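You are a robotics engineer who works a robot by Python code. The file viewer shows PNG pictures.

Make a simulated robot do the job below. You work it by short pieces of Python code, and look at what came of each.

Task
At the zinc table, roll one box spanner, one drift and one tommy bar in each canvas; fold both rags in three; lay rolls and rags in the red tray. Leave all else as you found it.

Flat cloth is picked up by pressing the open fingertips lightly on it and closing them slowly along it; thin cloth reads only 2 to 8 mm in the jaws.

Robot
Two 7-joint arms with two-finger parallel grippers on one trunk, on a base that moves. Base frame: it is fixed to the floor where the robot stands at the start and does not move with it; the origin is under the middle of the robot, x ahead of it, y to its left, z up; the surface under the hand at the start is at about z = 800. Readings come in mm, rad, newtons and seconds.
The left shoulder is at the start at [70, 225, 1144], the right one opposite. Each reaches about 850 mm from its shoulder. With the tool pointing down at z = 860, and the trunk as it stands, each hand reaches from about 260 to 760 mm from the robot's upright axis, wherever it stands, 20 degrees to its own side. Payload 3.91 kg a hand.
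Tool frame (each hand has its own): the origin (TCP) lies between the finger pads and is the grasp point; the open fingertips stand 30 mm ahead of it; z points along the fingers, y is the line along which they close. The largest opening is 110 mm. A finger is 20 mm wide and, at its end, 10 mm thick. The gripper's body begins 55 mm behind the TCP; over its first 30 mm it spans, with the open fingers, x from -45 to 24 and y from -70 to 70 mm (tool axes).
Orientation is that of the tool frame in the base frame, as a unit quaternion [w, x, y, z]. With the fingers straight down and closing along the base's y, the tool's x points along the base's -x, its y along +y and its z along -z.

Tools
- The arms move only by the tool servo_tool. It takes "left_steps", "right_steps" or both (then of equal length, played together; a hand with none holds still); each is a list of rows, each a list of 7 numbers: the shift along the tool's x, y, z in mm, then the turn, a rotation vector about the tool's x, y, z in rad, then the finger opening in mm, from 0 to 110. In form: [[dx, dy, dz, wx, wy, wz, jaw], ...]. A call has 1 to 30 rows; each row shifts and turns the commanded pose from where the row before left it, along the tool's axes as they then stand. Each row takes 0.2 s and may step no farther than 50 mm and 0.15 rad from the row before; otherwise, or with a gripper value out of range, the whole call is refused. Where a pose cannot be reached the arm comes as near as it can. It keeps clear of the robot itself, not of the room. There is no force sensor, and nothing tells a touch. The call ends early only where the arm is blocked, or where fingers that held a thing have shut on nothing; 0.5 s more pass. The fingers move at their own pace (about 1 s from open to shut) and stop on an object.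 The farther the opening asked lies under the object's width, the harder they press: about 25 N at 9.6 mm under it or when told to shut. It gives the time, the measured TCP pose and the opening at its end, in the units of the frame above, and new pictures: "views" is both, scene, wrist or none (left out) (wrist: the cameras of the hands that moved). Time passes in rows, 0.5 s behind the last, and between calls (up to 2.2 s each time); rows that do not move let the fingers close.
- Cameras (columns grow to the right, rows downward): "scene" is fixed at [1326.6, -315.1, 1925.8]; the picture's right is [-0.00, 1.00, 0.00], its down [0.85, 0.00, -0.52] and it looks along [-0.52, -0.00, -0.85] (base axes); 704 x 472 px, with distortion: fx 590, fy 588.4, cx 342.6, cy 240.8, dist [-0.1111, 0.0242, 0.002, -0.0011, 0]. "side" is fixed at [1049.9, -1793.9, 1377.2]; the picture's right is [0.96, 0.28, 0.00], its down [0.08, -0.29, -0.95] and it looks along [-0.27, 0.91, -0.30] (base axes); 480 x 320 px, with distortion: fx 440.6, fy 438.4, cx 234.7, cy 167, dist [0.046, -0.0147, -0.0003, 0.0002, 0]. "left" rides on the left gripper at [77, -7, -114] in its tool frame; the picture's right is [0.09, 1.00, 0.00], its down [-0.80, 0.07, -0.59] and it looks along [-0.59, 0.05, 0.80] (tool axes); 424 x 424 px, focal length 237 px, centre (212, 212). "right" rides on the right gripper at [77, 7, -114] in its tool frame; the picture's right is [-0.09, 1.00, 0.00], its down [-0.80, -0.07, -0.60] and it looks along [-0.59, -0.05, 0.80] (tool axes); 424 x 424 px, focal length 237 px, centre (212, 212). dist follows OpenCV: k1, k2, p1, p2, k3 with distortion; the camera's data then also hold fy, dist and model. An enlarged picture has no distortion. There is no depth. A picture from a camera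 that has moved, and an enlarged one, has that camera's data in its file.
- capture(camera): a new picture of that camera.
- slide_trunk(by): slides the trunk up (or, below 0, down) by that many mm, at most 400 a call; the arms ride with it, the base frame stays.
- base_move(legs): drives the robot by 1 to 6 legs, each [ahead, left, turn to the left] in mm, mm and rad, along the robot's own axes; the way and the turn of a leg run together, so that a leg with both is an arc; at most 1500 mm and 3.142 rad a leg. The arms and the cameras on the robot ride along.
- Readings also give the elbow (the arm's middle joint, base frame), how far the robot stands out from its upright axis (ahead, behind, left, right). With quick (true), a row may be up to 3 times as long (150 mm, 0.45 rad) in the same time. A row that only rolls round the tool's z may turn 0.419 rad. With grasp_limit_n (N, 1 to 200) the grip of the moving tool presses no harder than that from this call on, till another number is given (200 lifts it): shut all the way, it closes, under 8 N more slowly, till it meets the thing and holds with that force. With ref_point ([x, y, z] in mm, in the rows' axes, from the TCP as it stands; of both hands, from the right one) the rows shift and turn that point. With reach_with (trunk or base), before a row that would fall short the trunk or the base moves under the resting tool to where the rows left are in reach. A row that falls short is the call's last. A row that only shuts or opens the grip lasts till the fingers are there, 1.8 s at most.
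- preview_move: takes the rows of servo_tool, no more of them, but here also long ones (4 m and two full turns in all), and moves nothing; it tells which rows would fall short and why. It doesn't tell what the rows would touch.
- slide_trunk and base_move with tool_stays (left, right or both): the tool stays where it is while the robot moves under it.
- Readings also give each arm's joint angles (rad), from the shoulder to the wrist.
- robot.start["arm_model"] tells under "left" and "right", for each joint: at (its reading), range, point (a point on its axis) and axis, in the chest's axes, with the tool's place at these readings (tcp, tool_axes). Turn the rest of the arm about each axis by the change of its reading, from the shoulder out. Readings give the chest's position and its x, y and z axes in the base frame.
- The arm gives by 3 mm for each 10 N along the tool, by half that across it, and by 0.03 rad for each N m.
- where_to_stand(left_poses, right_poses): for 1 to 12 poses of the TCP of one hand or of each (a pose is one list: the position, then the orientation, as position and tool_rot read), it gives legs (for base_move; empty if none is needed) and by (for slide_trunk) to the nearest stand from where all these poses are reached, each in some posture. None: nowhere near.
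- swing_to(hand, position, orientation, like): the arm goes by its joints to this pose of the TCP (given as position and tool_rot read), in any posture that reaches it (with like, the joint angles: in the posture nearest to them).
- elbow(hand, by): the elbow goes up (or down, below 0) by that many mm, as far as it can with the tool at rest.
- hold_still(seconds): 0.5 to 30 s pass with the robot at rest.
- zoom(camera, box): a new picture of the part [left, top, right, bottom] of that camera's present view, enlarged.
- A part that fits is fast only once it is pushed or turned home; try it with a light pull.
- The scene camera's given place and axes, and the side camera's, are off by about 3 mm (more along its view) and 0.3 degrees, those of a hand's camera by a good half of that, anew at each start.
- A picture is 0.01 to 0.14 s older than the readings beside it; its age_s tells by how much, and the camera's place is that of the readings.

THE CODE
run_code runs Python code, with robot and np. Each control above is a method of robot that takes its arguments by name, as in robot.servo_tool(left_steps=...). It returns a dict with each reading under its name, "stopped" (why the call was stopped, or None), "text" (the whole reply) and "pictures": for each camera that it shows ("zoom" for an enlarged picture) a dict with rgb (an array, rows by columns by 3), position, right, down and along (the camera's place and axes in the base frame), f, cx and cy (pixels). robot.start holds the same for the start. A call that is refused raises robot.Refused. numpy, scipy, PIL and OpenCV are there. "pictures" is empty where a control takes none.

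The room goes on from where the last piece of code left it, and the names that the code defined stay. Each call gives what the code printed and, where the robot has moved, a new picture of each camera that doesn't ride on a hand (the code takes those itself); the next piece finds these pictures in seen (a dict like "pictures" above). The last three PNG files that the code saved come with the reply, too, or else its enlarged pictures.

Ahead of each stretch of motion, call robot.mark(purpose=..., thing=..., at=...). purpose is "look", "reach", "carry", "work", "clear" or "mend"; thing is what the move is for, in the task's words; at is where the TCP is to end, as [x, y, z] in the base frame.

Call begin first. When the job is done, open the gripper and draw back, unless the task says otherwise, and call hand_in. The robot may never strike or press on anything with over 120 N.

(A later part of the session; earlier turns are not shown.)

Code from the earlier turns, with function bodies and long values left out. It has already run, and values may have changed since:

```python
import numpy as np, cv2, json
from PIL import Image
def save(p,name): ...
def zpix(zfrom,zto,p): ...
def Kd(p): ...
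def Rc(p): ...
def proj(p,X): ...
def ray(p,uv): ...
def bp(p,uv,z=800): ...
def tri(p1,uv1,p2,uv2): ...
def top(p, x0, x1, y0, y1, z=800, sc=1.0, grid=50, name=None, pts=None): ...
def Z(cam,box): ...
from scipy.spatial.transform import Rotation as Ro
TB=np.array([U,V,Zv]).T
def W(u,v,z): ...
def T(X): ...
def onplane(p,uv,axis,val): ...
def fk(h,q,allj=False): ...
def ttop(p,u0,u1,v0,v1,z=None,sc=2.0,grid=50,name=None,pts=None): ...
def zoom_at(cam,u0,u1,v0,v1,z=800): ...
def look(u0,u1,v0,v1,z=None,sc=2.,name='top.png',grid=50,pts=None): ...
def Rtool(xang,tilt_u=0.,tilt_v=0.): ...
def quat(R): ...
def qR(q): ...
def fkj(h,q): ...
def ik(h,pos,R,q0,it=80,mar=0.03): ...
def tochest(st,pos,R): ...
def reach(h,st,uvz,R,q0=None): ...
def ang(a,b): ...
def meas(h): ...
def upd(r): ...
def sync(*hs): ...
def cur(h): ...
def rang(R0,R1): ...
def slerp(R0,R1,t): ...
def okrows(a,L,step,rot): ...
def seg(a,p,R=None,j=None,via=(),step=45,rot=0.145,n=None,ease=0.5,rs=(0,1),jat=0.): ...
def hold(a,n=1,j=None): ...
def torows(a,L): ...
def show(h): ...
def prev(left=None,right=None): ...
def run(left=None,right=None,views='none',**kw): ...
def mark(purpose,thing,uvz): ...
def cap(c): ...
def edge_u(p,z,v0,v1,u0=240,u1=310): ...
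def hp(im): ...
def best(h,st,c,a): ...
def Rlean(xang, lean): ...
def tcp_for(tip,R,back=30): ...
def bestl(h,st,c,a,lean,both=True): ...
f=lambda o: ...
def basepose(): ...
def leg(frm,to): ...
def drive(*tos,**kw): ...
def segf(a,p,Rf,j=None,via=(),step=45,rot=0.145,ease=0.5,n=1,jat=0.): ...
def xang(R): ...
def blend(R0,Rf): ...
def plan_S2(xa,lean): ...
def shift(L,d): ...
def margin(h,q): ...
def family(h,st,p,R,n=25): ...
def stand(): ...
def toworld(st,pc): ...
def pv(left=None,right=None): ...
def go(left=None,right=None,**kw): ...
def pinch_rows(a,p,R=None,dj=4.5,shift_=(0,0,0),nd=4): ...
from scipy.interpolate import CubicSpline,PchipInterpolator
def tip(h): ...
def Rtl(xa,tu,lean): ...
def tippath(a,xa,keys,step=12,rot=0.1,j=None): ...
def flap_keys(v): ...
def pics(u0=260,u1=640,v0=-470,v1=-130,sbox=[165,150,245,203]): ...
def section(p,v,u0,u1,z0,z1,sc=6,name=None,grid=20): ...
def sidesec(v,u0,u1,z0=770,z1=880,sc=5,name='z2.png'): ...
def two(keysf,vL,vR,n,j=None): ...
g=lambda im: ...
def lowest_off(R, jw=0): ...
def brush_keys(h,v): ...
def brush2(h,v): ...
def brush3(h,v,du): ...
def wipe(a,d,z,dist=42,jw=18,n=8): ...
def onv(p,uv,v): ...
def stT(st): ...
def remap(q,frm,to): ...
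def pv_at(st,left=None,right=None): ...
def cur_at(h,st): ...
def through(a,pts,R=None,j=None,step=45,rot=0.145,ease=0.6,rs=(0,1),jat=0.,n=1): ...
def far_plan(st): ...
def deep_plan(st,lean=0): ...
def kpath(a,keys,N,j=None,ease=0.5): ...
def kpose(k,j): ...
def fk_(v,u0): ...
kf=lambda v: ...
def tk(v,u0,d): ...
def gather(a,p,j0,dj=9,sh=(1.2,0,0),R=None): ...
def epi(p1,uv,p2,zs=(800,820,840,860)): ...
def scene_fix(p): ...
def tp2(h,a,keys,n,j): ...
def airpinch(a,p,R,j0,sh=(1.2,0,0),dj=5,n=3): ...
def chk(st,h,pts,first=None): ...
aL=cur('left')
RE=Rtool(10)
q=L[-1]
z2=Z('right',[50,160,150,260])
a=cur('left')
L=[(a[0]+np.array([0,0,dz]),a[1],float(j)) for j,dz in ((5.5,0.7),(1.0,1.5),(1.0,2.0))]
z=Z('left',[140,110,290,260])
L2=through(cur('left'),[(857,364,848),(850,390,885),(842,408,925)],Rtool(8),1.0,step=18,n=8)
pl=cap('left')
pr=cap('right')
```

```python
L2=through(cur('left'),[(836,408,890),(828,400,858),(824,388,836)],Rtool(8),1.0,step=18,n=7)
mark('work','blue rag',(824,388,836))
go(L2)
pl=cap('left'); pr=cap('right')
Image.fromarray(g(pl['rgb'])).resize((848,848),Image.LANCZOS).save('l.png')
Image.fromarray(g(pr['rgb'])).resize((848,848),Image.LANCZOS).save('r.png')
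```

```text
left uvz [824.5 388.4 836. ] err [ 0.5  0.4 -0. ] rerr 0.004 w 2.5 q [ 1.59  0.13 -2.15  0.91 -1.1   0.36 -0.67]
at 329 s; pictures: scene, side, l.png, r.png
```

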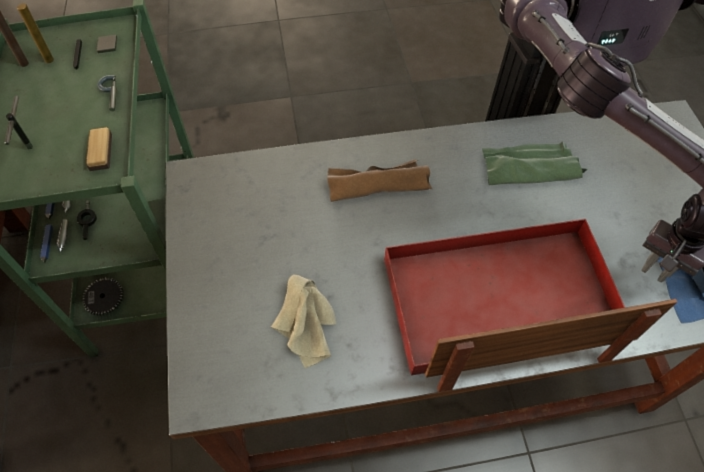

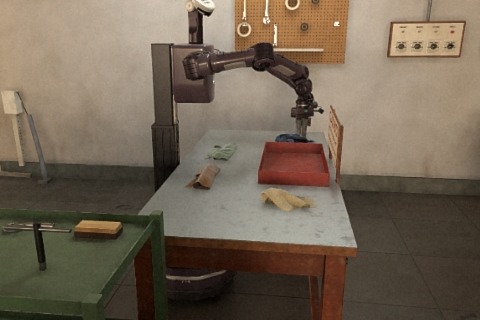

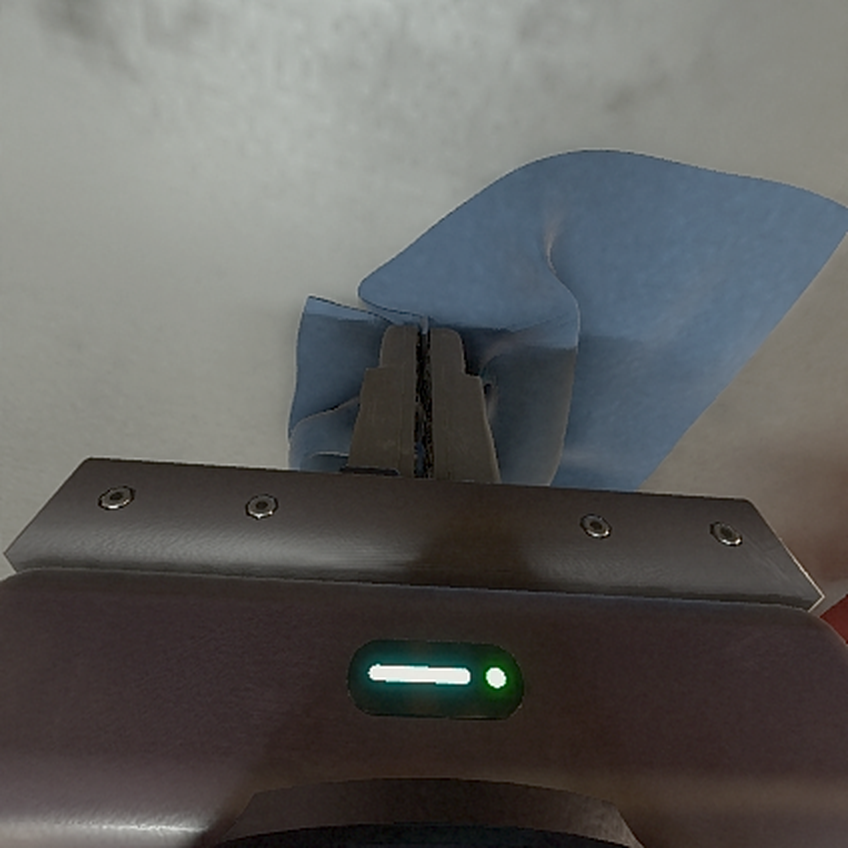

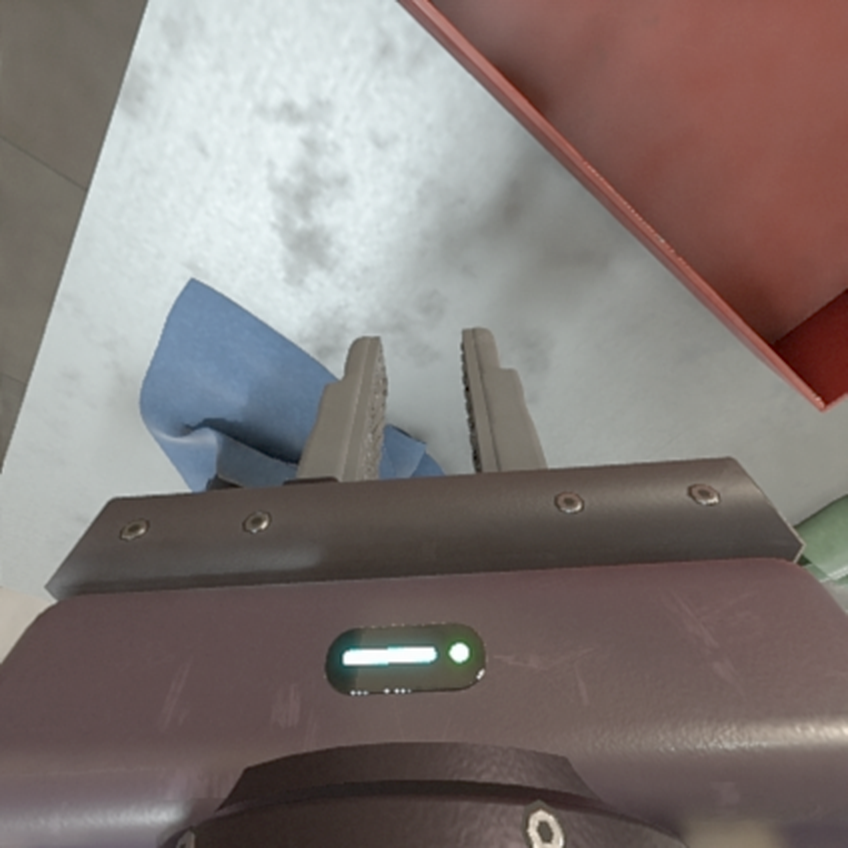

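```python
z=Z('left',[130,125,230,225]); Image.fromarray(g(z['rgb'])).resize((848,848),Image.LANCZOS).save('z1.png')
q=dict(pl); q['rgb']=g(pl['rgb']); ttop(q,740,920,220,480,803,4,20,'top.png')
```

```text
at 329 s; pictures: z1.png, top.png
```

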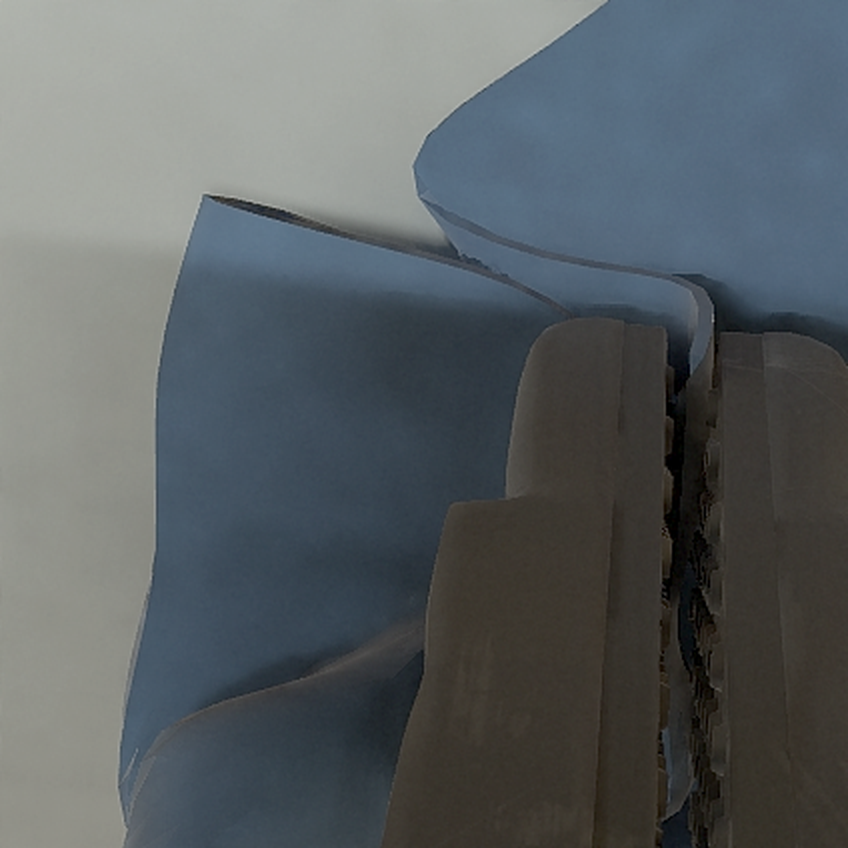

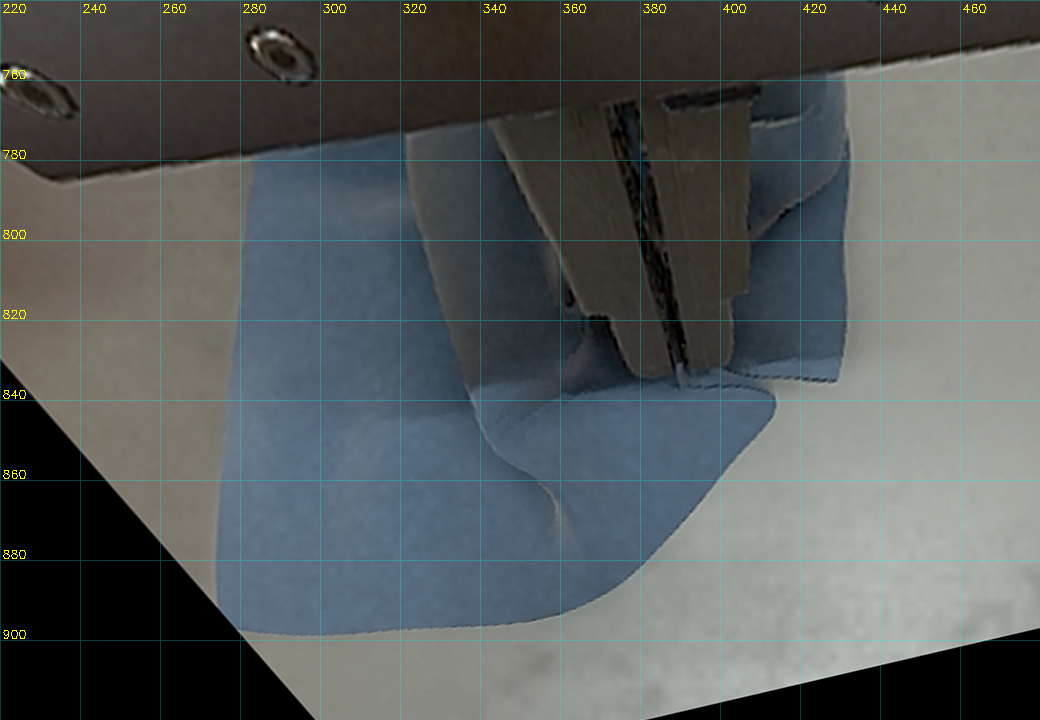

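```python
aL,aR=cur('left'),cur('right')
RL=Rtool(8,0,-12); RA=Rtl(10,0,15)
L=seg(aL,tcp_for((838,438,815),RL),RL,1.0,step=15,n=6)
Rr=seg(aR,tcp_for((872,285,850),RA),RA,34,via=[(830,225,912)],step=25,n=8)
print(len(L),len(Rr),pv(L,Rr))
R3=seg(Rr[-1],tcp_for((882,294,802),RA))
print(pv(L,Rr+R3))
print(T(RA[:,2]),T(RL[:,2]))
```

```text
6 8 every row is in reach
every row is in reach
[ 0.254887    0.04494346 -0.96592583] [-5.18598045e-18 -2.07911691e-01 -9.78147601e-01]
at 329 s; pictures: scene, side
```

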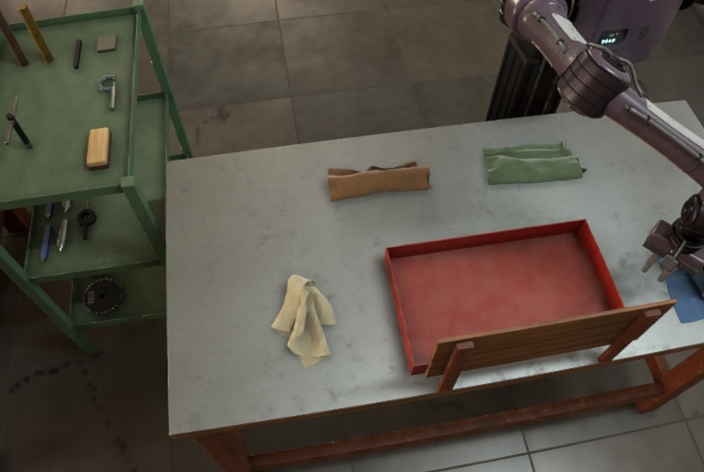

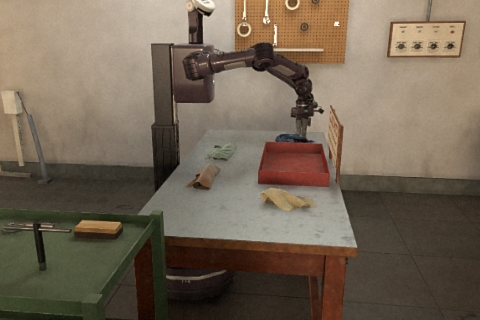

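```python
from scipy.spatial import cKDTree
def boxpts(lo,hi,d=7):
    ax=[np.linspace(a,b,max(2,int((b-a)/d)+1)) for a,b in zip(lo,hi)]
    G=np.stack(np.meshgrid(*ax,indexing='ij'),-1).reshape(-1,3)
    m=np.zeros(len(G),bool)
    for i in range(3): m|=np.isclose(G[:,i],lo[i])|np.isclose(G[:,i],hi[i])
    return G[m]
HB=np.vstack([boxpts((-45,-70,-112),(24,70,-55)),boxpts((24,-30,-150),(105,30,-95)),boxpts((-42,-42,-240),(42,42,-112))])
def handpts(q):
    j=q[2]/2; F=np.vstack([boxpts((-10,j,-55),(10,j+13,30),5),boxpts((-10,-j-13,-55),(10,-j,30),5)])
    Rt=TB.T@q[1]
    return np.vstack([HB,F])@Rt.T+q[0]
def gap(L,Rr):
    N=max(len(L),len(Rr)); L=L+[L[-1]]*(N-len(L)); Rr=Rr+[Rr[-1]]*(N-len(Rr))
    return [int(cKDTree(handpts(a)).query(handpts(b))[0].min()) for a,b in zip(L,Rr)]
def boxdist(P,lo,hi): return np.linalg.norm(np.maximum(0,np.maximum(np.array(lo)-P,P-np.array(hi))),axis=1).min()
OBS={'sign':((920,-322,800),(990,120,1040)),'near':((634,-336,800),(646,133,858)),'far':((910,-336,800),(922,133,858)),'lw':((634,121,800),(922,133,858)),'rw':((634,-336,800),(922,-324,858))}
def clear(L):
    return {k:int(min(boxdist(handpts(q),*b) for q in L)) for k,b in OBS.items()}
print(gap(L,Rr+R3),clear(Rr))
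if min(gap(L,Rr+R3))>12:
    mark('reach','blue rag',Rr[-1][0])
    go(L,Rr)
    pl=cap('left'); pr=cap('right')
    Image.fromarray(g(pl['rgb'])).resize((848,848),Image.LANCZOS).save('l.png')
    zr=Z('right',[110,60,310,260]); q=dict(zr); q['rgb']=g(zr['rgb']); ttop(q,820,940,240,380,802,6,20,'top.png')
```

```text
[38, 38, 41, 43, 45, 45, 40, 38, 31, 27] {'sign': 37, 'near': 145, 'far': 103, 'lw': 52, 'rw': 467}
left uvz [838.3 444.9 844.8] err [0.3 0.7 0.5] rerr 0.002 w 2.5 q [ 1.58  0.3  -2.12  0.88 -1.01  0.52 -0.83]
right uvz [865.5 284.1 878.8] err [ 1.1  0.5 -0.2] rerr 0.003 w 33.8 q [ 1.7  -0.08 -2.21  0.95 -0.94  0.24 -0.49]
at 332 s; pictures: scene, side, l.png, top.png
```

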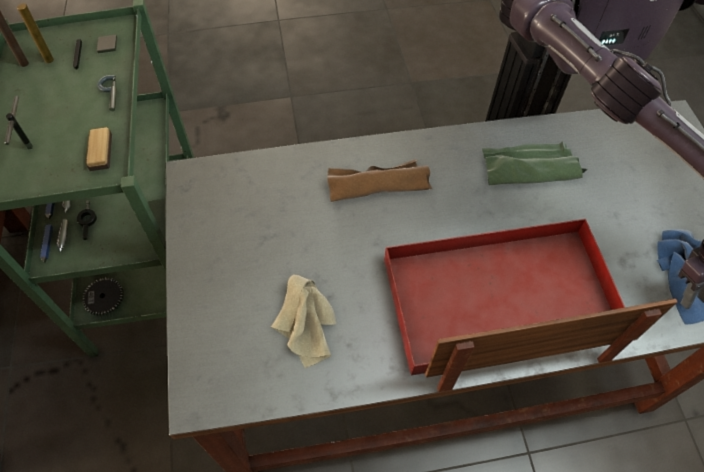

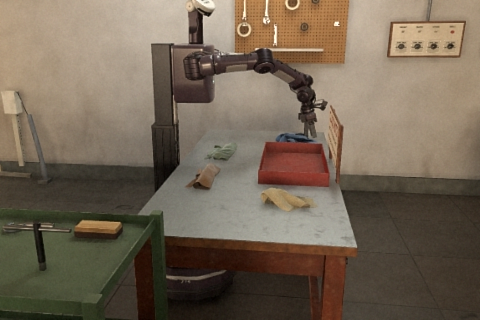

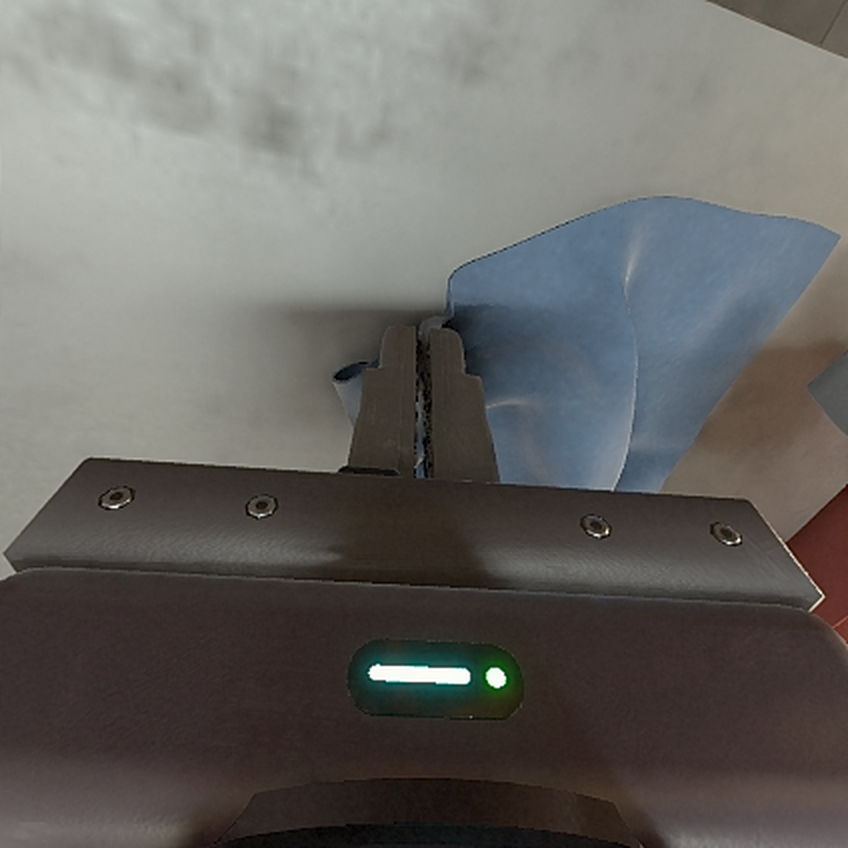

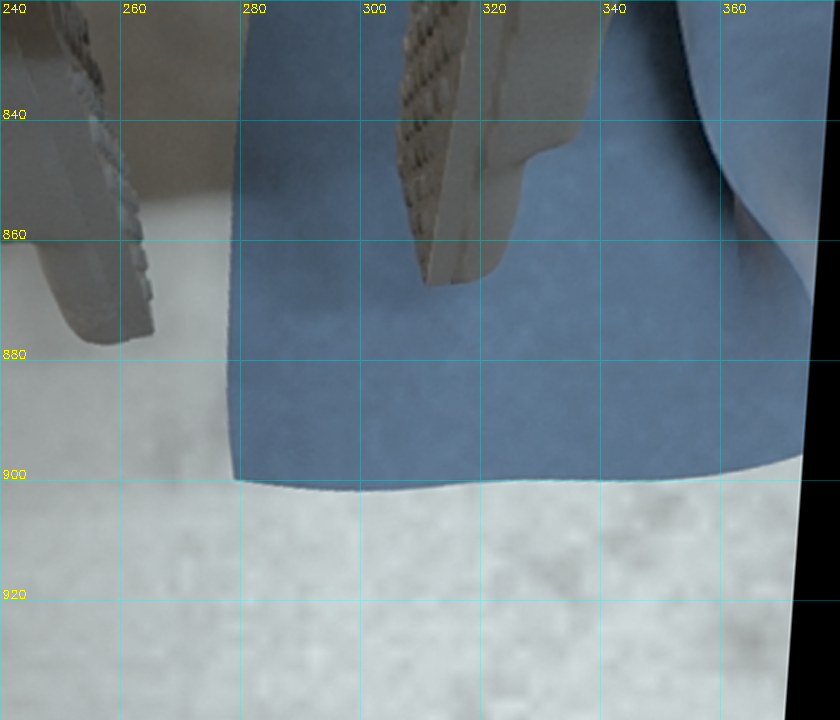

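```python
def close_rows(q,j0,dj=4.5,rise=(0.7,1.5,2.0),shift=(0,0,0)):
    n=int(np.ceil((j0-9.5)/dj)); js=list(np.linspace(j0,9.5,n+1)[1:]); sh=np.array(shift,float)
    L=[(q[0]+sh*(j0-j)/j0,q[1],float(j)) for j in js]
    return L+[(q[0]+sh*(j0-j)/j0+np.array([0,0,dz]),q[1],float(j)) for j,dz in zip((5.5,1.0,1.0),rise)]
aR=cur('right'); RA=Rtl(3,0,16)
Rr=seg(aR,tcp_for((887,300.5,813),RA),RA,34,step=18,n=3)
Rr+=seg(Rr[-1],tcp_for((887.5,300.5,801.4),RA),step=14,n=3,ease=0.9); Rr+=hold(Rr[-1],1)
Rr+=close_rows(Rr[-1],34,4.1)
print(gap([cur('left')],Rr),pv(None,Rr))
mark('reach','blue rag',Rr[-1][0])
if min(gap([cur('left')],Rr))>10:
    go(None,Rr)
    z=Z('right',[140,110,290,260]); Image.fromarray(g(z['rgb'])).resize((848,848),Image.LANCZOS).save('z1.png')
```

```text
[31, 22, 16, 15, 15, 15, 15, 15, 15, 15, 15, 15, 15, 15, 15, 15] every row is in reach
right uvz [882.1 301.  833.5] err [2.9 0.9 1.3] rerr 0.004 w 2.0 q [ 1.48 -0.25 -2.17  0.54 -1.01  0.2  -0.58]
at 337 s; pictures: scene, side, z1.png
```

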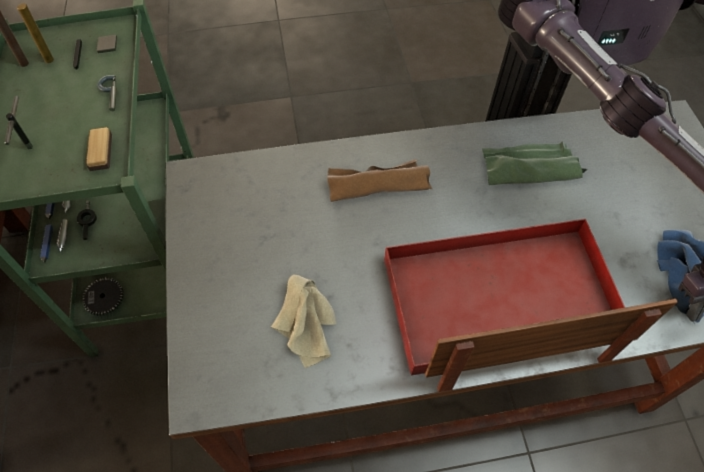

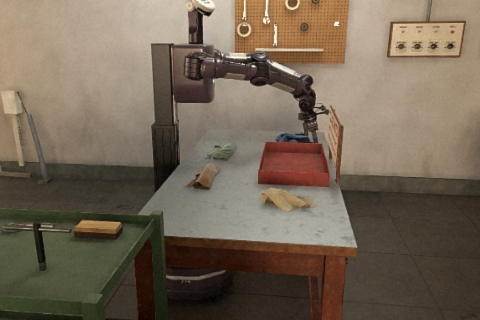

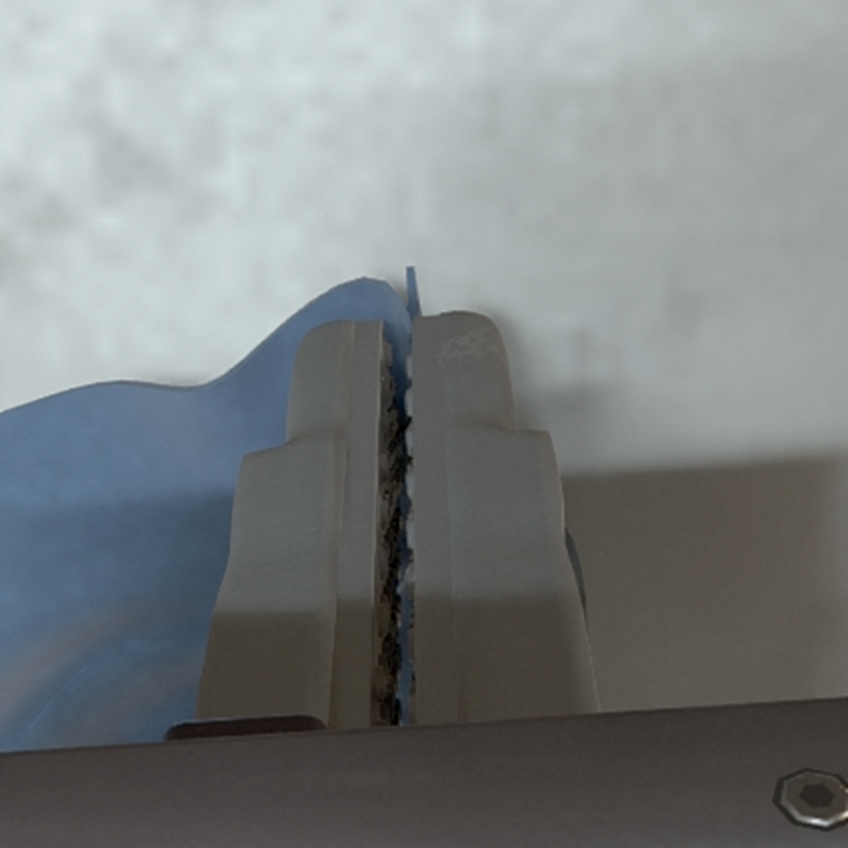

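```python
def tipof(q): return q[0]+30*T(q[1][:,2])
def tipthrough(a,pts,R,j,n,ease=0.6,rs=(0,1)):
    b=(tipof(a),a[1],a[2]); L=through(b,pts,R,j,step=1e4,rot=10,n=n,ease=ease,rs=rs)
    return [(tcp_for(q[0],q[1]),q[1],q[2]) for q in L]
aL,aR=cur('left'),cur('right')
RL=Rtool(0,0,-11); RR=Rtool(0,0,8)
L=tipthrough(aL,[(836,438,850),(805,436,960),(755,432,1070),(745,430,1125)],RL,1.0,16)
Rr=tipthrough(aR,[(882,298,845),(825,288,960),(757,281,1070),(745,279,1125)],RR,1.0,16)
print(okrows(aL,L,45,0.145),okrows(aR,Rr,45,0.145),[int(np.linalg.norm(tipof(a)-tipof(b))) for a,b in zip(L,Rr)],gap(L,Rr),pv(L,Rr))
```

```text
True True [146, 147, 147, 148, 148, 148, 149, 149, 150, 150, 150, 150, 150, 151, 151, 151] [17, 19, 21, 23, 26, 28, 30, 32, 34, 35, 37, 38, 39, 40, 40, 41] every row is in reach
at 337 s; pictures: scene, side
```

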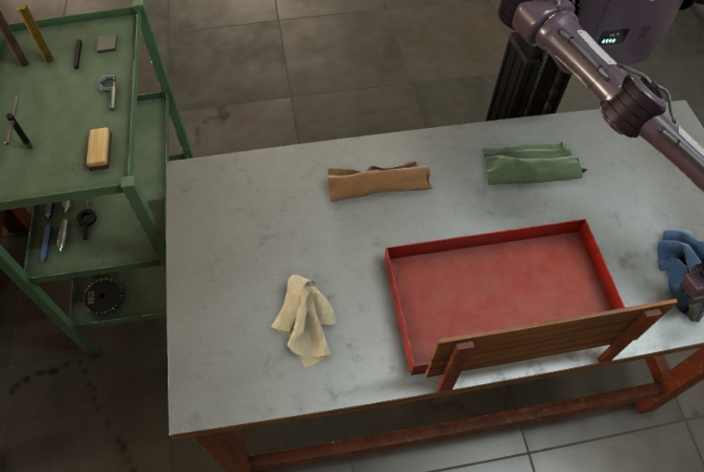

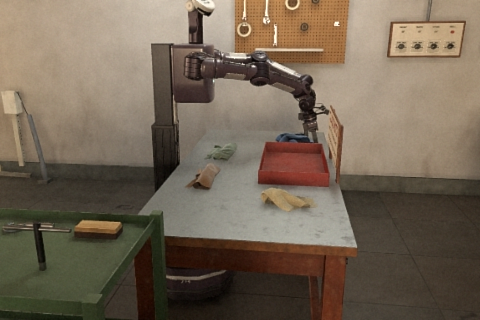

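```python
mark('work','blue rag',L[-1][0])
go(L,Rr)
def both(name='l.png'):
    global pl,pr
    pl=cap('left'); pr=cap('right')
    Image.fromarray(np.hstack([g(pl['rgb']),g(pr['rgb'])])).resize((1526,763),Image.LANCZOS).save(name)
both()
sidesec(300,600,900,780,1160,2.4)
p=Z('scene',[584,150,704,330]); save(p,'z1.png')
```

```text
left uvz [ 744.7  436.8 1154.5] err [-0.3  1.1  0.1] rerr 0.008 w 2.5 q [ 2.39  0.5  -2.21  1.47 -1.3   0.85 -0.76]
right uvz [ 745.5  275.  1155.4] err [0.5 0.1 0.7] rerr 0.004 w 2.0 q [ 2.32  0.13 -2.03  1.37 -1.23  0.82 -0.21]
at 342 s; pictures: scene, side, l.png, z2.png, z1.png
```

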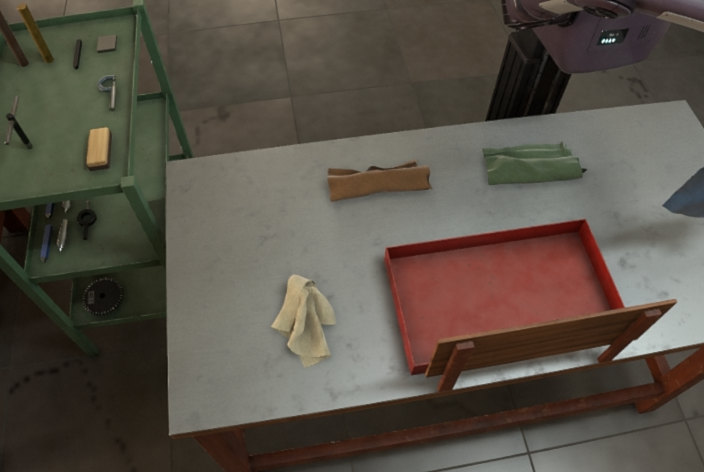

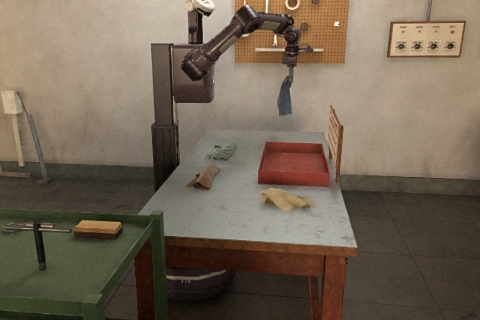

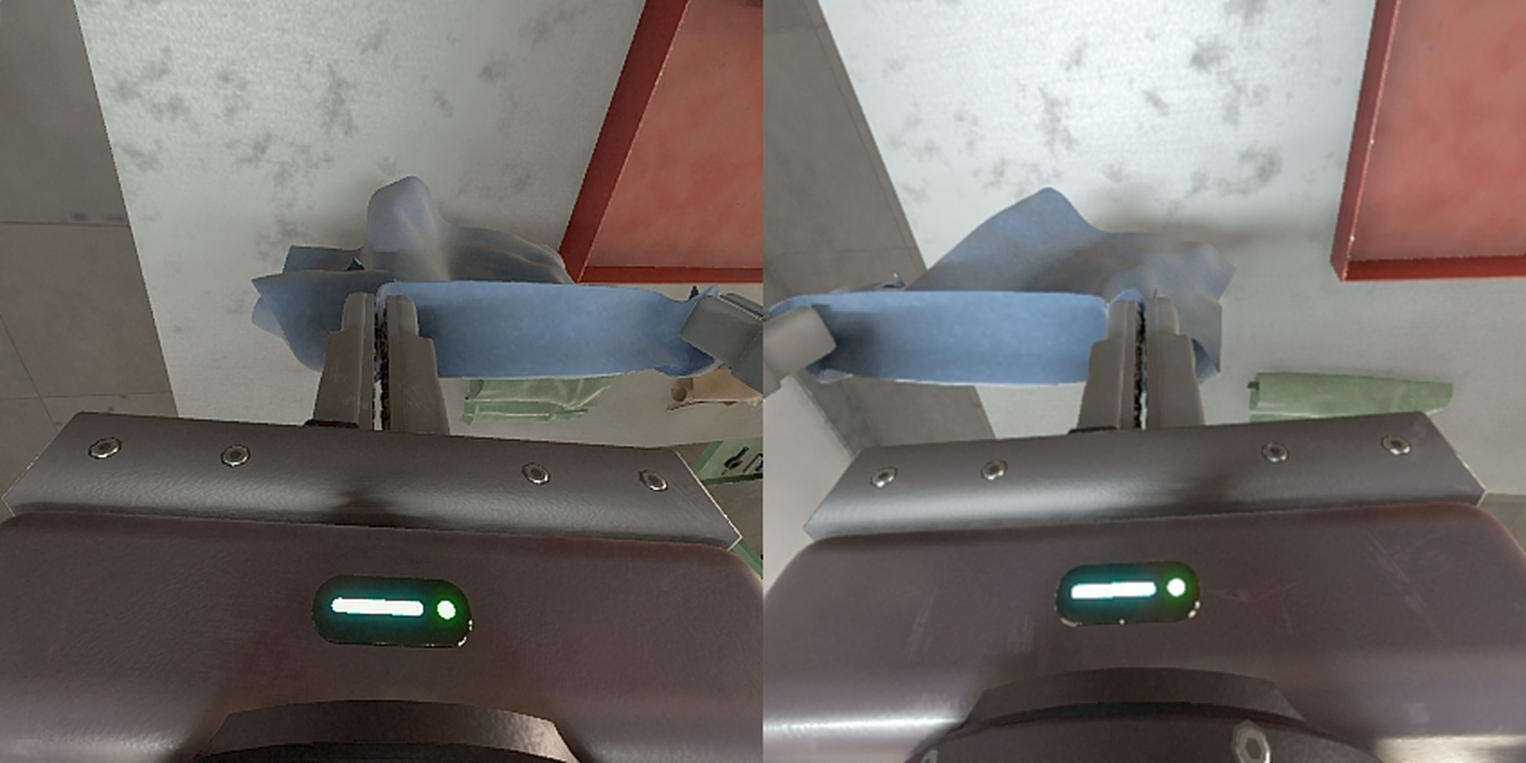

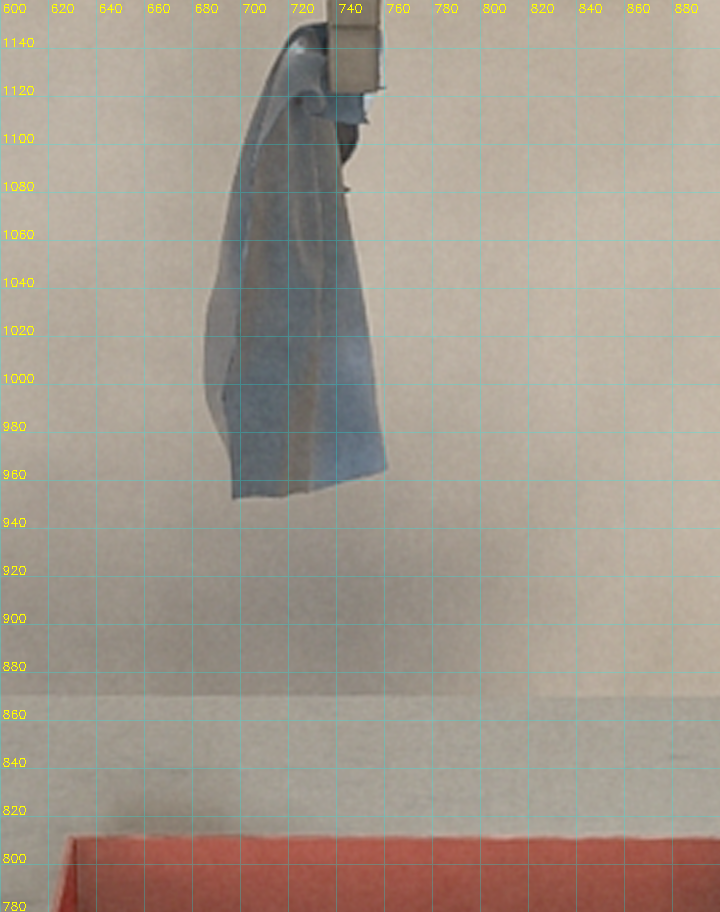

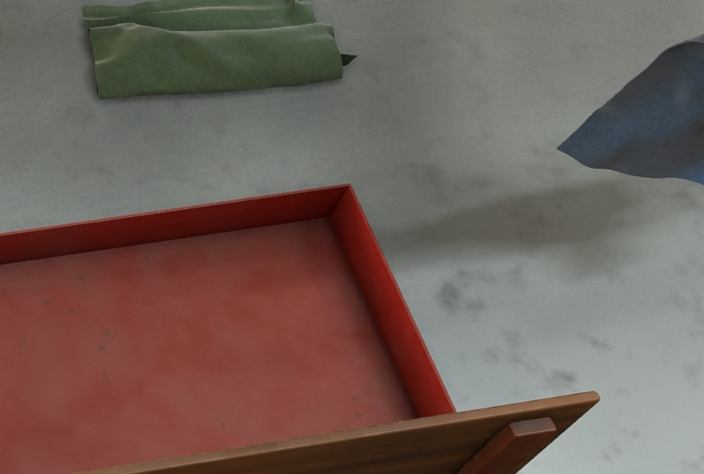

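```python
z=Z('left',[125,85,255,215]); a1=g(z['rgb']); zL=z
z=Z('right',[60,90,280,230]); a2=g(z['rgb']); zR=z
Image.fromarray(a1).resize((848,848),Image.LANCZOS).save('z1.png')
Image.fromarray(a2).resize((a2.shape[1]*3,a2.shape[0]*3),Image.LANCZOS).save('z2.png')
sidesec(430,660,790,930,1170,4,'top.png')
```

```text
at 342 s; pictures: z1.png, z2.png, top.png
```

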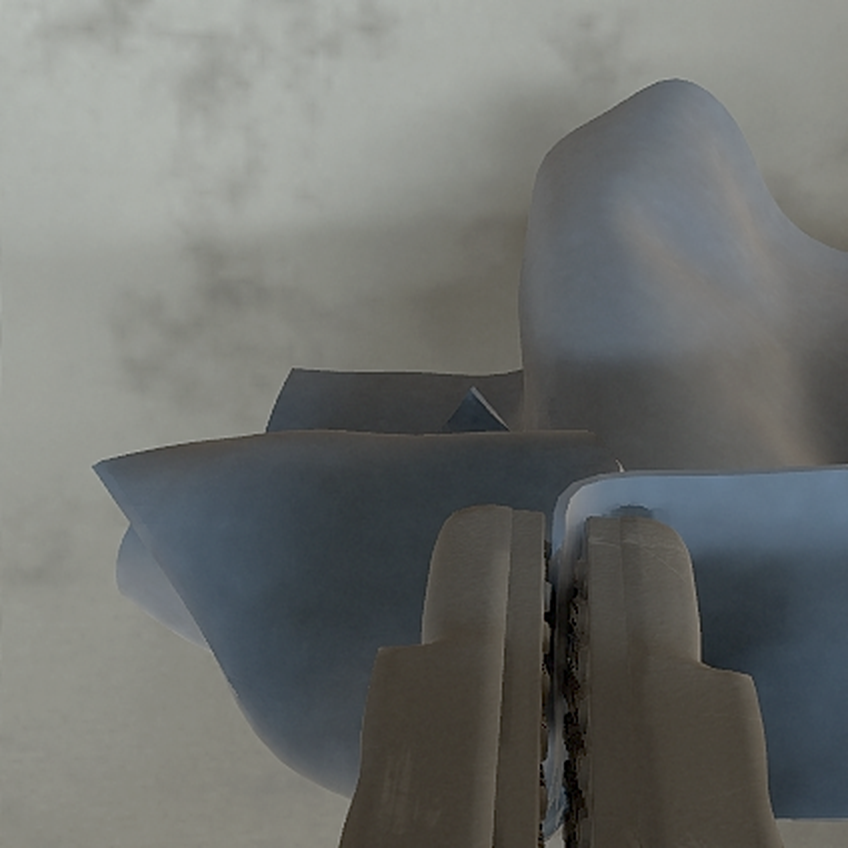

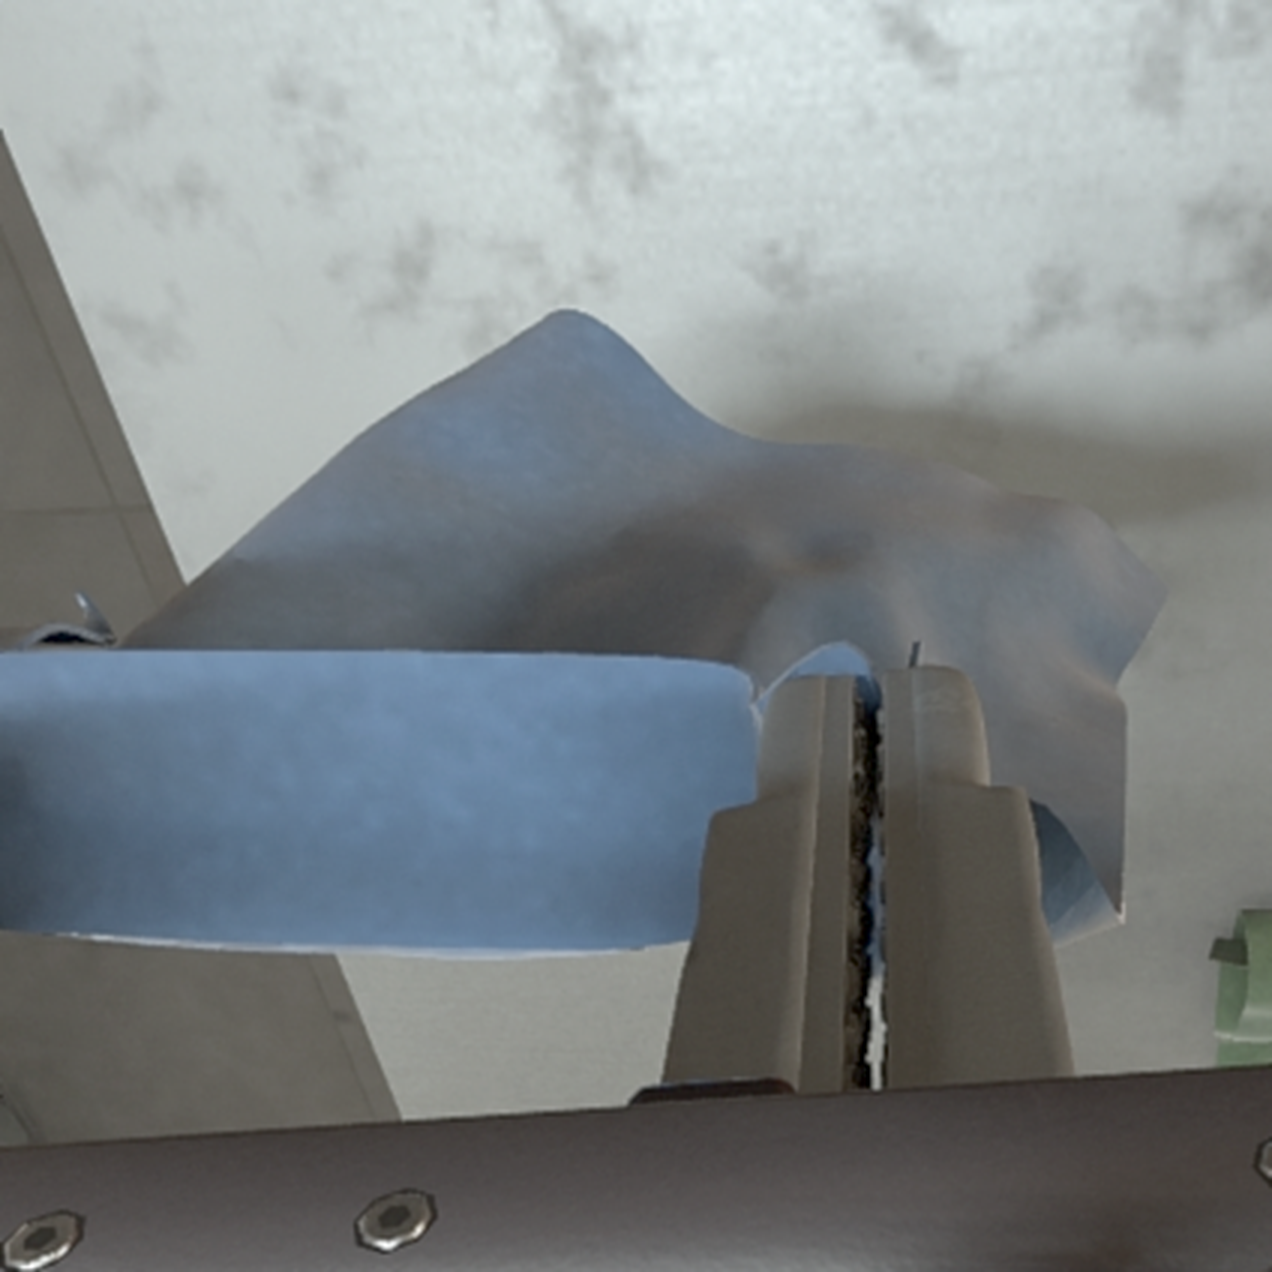

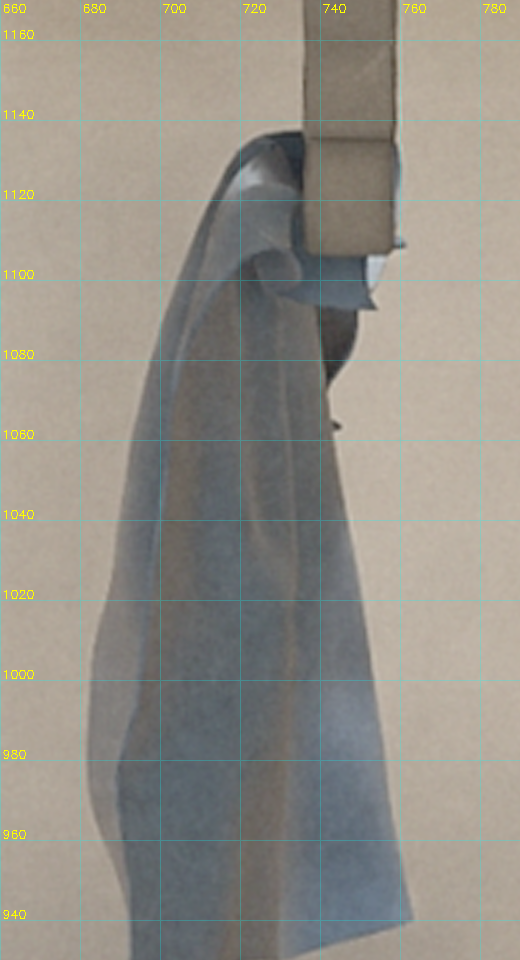

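```python
print(zR['rgb'].shape,zL['rgb'].shape)
for nm,px in (('small',(473,388)),('bright',(620,465)),('outer',(95,465)),('low',(293,369))):
    X,e=tri(zL,np.array(px)/2,zR,np.array([80,595])/3); print(nm,T(X).round(),round(e,1))
    r=ray(zL,np.array(px)/2)[0]
    print('   ',[T(zL['position']+r*(z-zL['position'][2])/r[2]).round().tolist() for z in (1110,1090,1063,1030,950,925)])
z=Z('right',[40,130,130,220]); Image.fromarray(g(z['rgb'])).resize((848,848),Image.LANCZOS).save('z2.png')
z=Z('left',[165,120,235,190]); Image.fromarray(g(g(z['rgb']))).resize((848,848),Image.LANCZOS).save('z1.png')
```

```text
(424, 424, 3) (424, 424, 3)
small [ 742.  431. 1061.] 1.1
    [[762.0, 439.0, 1110.0], [754.0, 436.0, 1090.0], [744.0, 431.0, 1063.0], [731.0, 426.0, 1030.0], [700.0, 412.0, 950.0], [690.0, 408.0, 925.0]]
bright [ 745.  415. 1081.] 8.3
    [[753.0, 422.0, 1110.0], [744.0, 417.0, 1090.0], [733.0, 409.0, 1063.0], [718.0, 400.0, 1030.0], [682.0, 378.0, 950.0], [671.0, 371.0, 925.0]]
outer [ 711.  486. 1000.] 12.7
    [[753.0, 478.0, 1110.0], [744.0, 480.0, 1090.0], [732.0, 482.0, 1063.0], [717.0, 484.0, 1030.0], [682.0, 491.0, 950.0], [670.0, 493.0, 925.0]]
low [ 733.  454. 1033.] 3.5
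    [[764.0, 458.0, 1110.0], [756.0, 457.0, 1090.0], [746.0, 456.0, 1063.0], [733.0, 454.0, 1030.0], [703.0, 450.0, 950.0], [694.0, 448.0, 925.0]]
at 342 s; pictures: z2.png, z1.png
```

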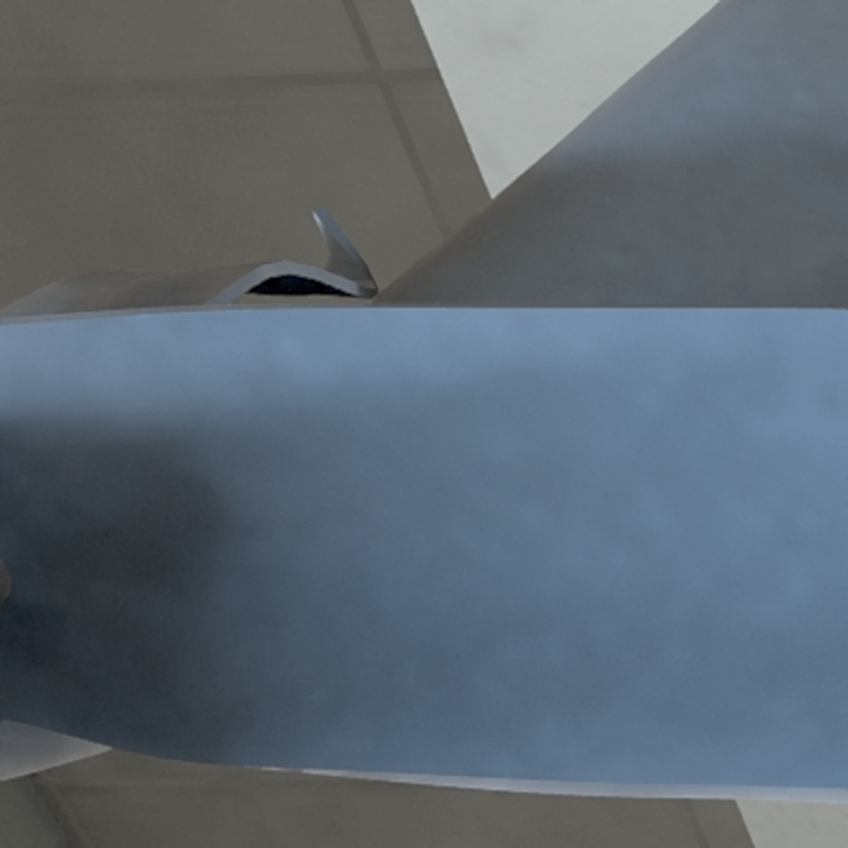

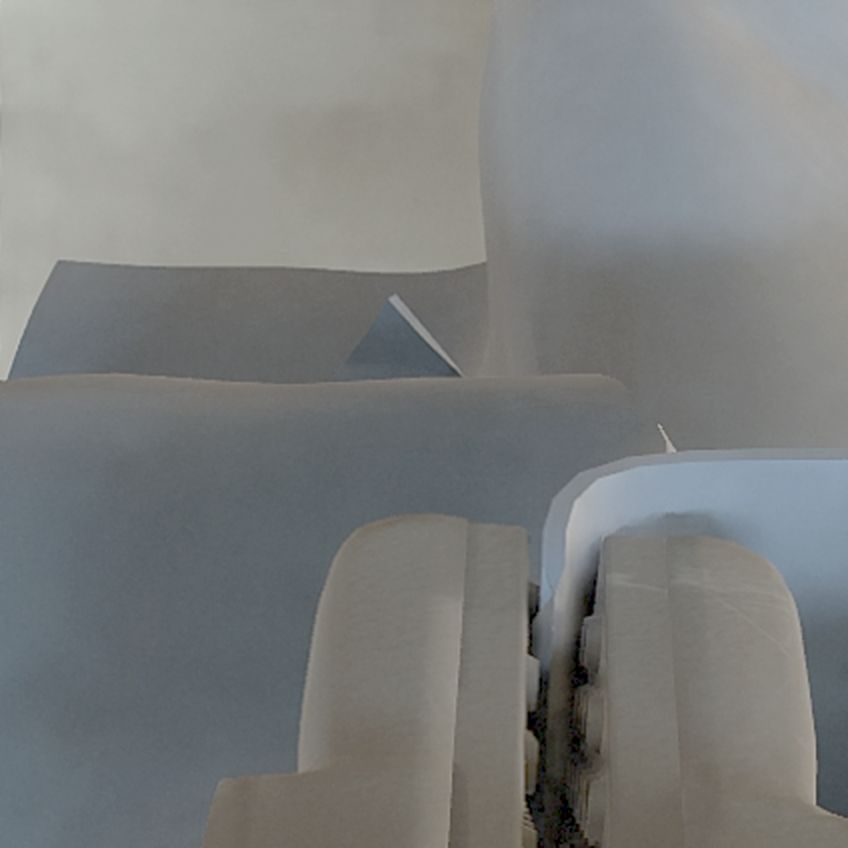

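```python
def rotz(deg): return Ro.from_rotvec([0,0,np.radians(deg)]).as_matrix()
def pairpath(aL,aR,keys,n,ease=0.5,jL=None,jR=None):
    """keys: (u,v,z,phi[,sep]) of the midpoint of the fingertips; the pair turns rigidly by phi from its present state"""
    tl,tr=tipof(aL),tipof(aR); M=(tl+tr)/2; h=(tl-tr)/2; s0=2*np.linalg.norm(h)
    K=np.array([list(M)+[0,s0]]+[list(k)+([s0] if len(k)<5 else []) for k in keys],float)
    d=np.r_[0,np.cumsum(np.linalg.norm(np.diff(K[:,:4]*[1,1,1,2.5],axis=0),axis=1))]; f=PchipInterpolator(d/d[-1],K)
    x=np.arange(1,n+1)/n; e=(1-ease)*x+ease*x*x*(3-2*x); L=[];Rr=[]
    for k in f(e):
        Q=rotz(k[3]); hh=Q@h*k[4]/s0
        Rl,Rr_=Q@aL[1],Q@aR[1]
        L.append((tcp_for(k[:3]+hh,Rl),Rl,aL[2] if jL is None else jL)); Rr.append((tcp_for(k[:3]-hh,Rr_),Rr_,aR[2] if jR is None else jR))
    return L,Rr
aL,aR=cur('left'),cur('right')
keys=[(680,420,1050,-40),(640,445,975,-68),(655,395,915,-70),(678,330,855,-70),(700,268,815,-70)]
L,Rr=pairpath(aL,aR,keys,24)
print(okrows(aL,L,45,0.145),okrows(aR,Rr,45,0.145),gap(L,Rr),clear(Rr),pv(L,Rr))
```

```text
True True [41, 41, 41, 41, 41, 41, 41, 41, 41, 41, 41, 41, 41, 41, 41, 41, 41, 41, 41, 41, 41, 41, 41, 41] {'sign': 241, 'near': 77, 'far': 248, 'lw': 77, 'rw': 458} every row is in reach
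at 342 s; pictures: scene, side
```

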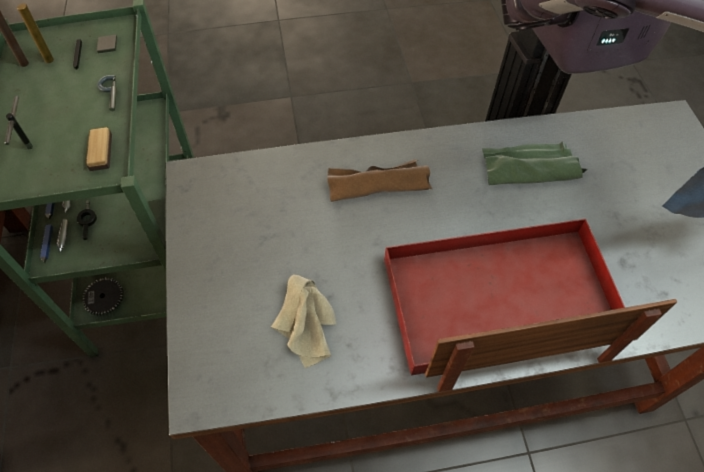

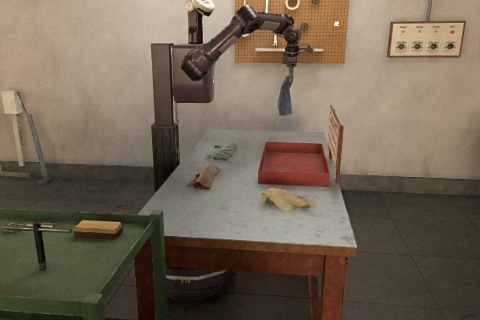

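```python
mark('work','blue rag',L[-1][0])
go(L,Rr)
both()
p=Z('scene',[570,120,704,320]); ttop(scene_fix(p),450,880,180,580,803,2.2,50,'top.png')
```

```text
left uvz [777.1 295.7 845.1] err [ 0.7 -0.   0.7] rerr 0.005 w 2.5 q [ 1.65 -0.06 -2.26  0.92 -1.08  0.65 -1.83]
right uvz [625.7 241.1 845.6] err [0.6 0.4 0.9] rerr 0.005 w 2.0 q [ 1.78  0.18 -2.15  1.9  -0.97 -0.11  1.42]
at 348 s; pictures: scene, side, l.png, top.png
```

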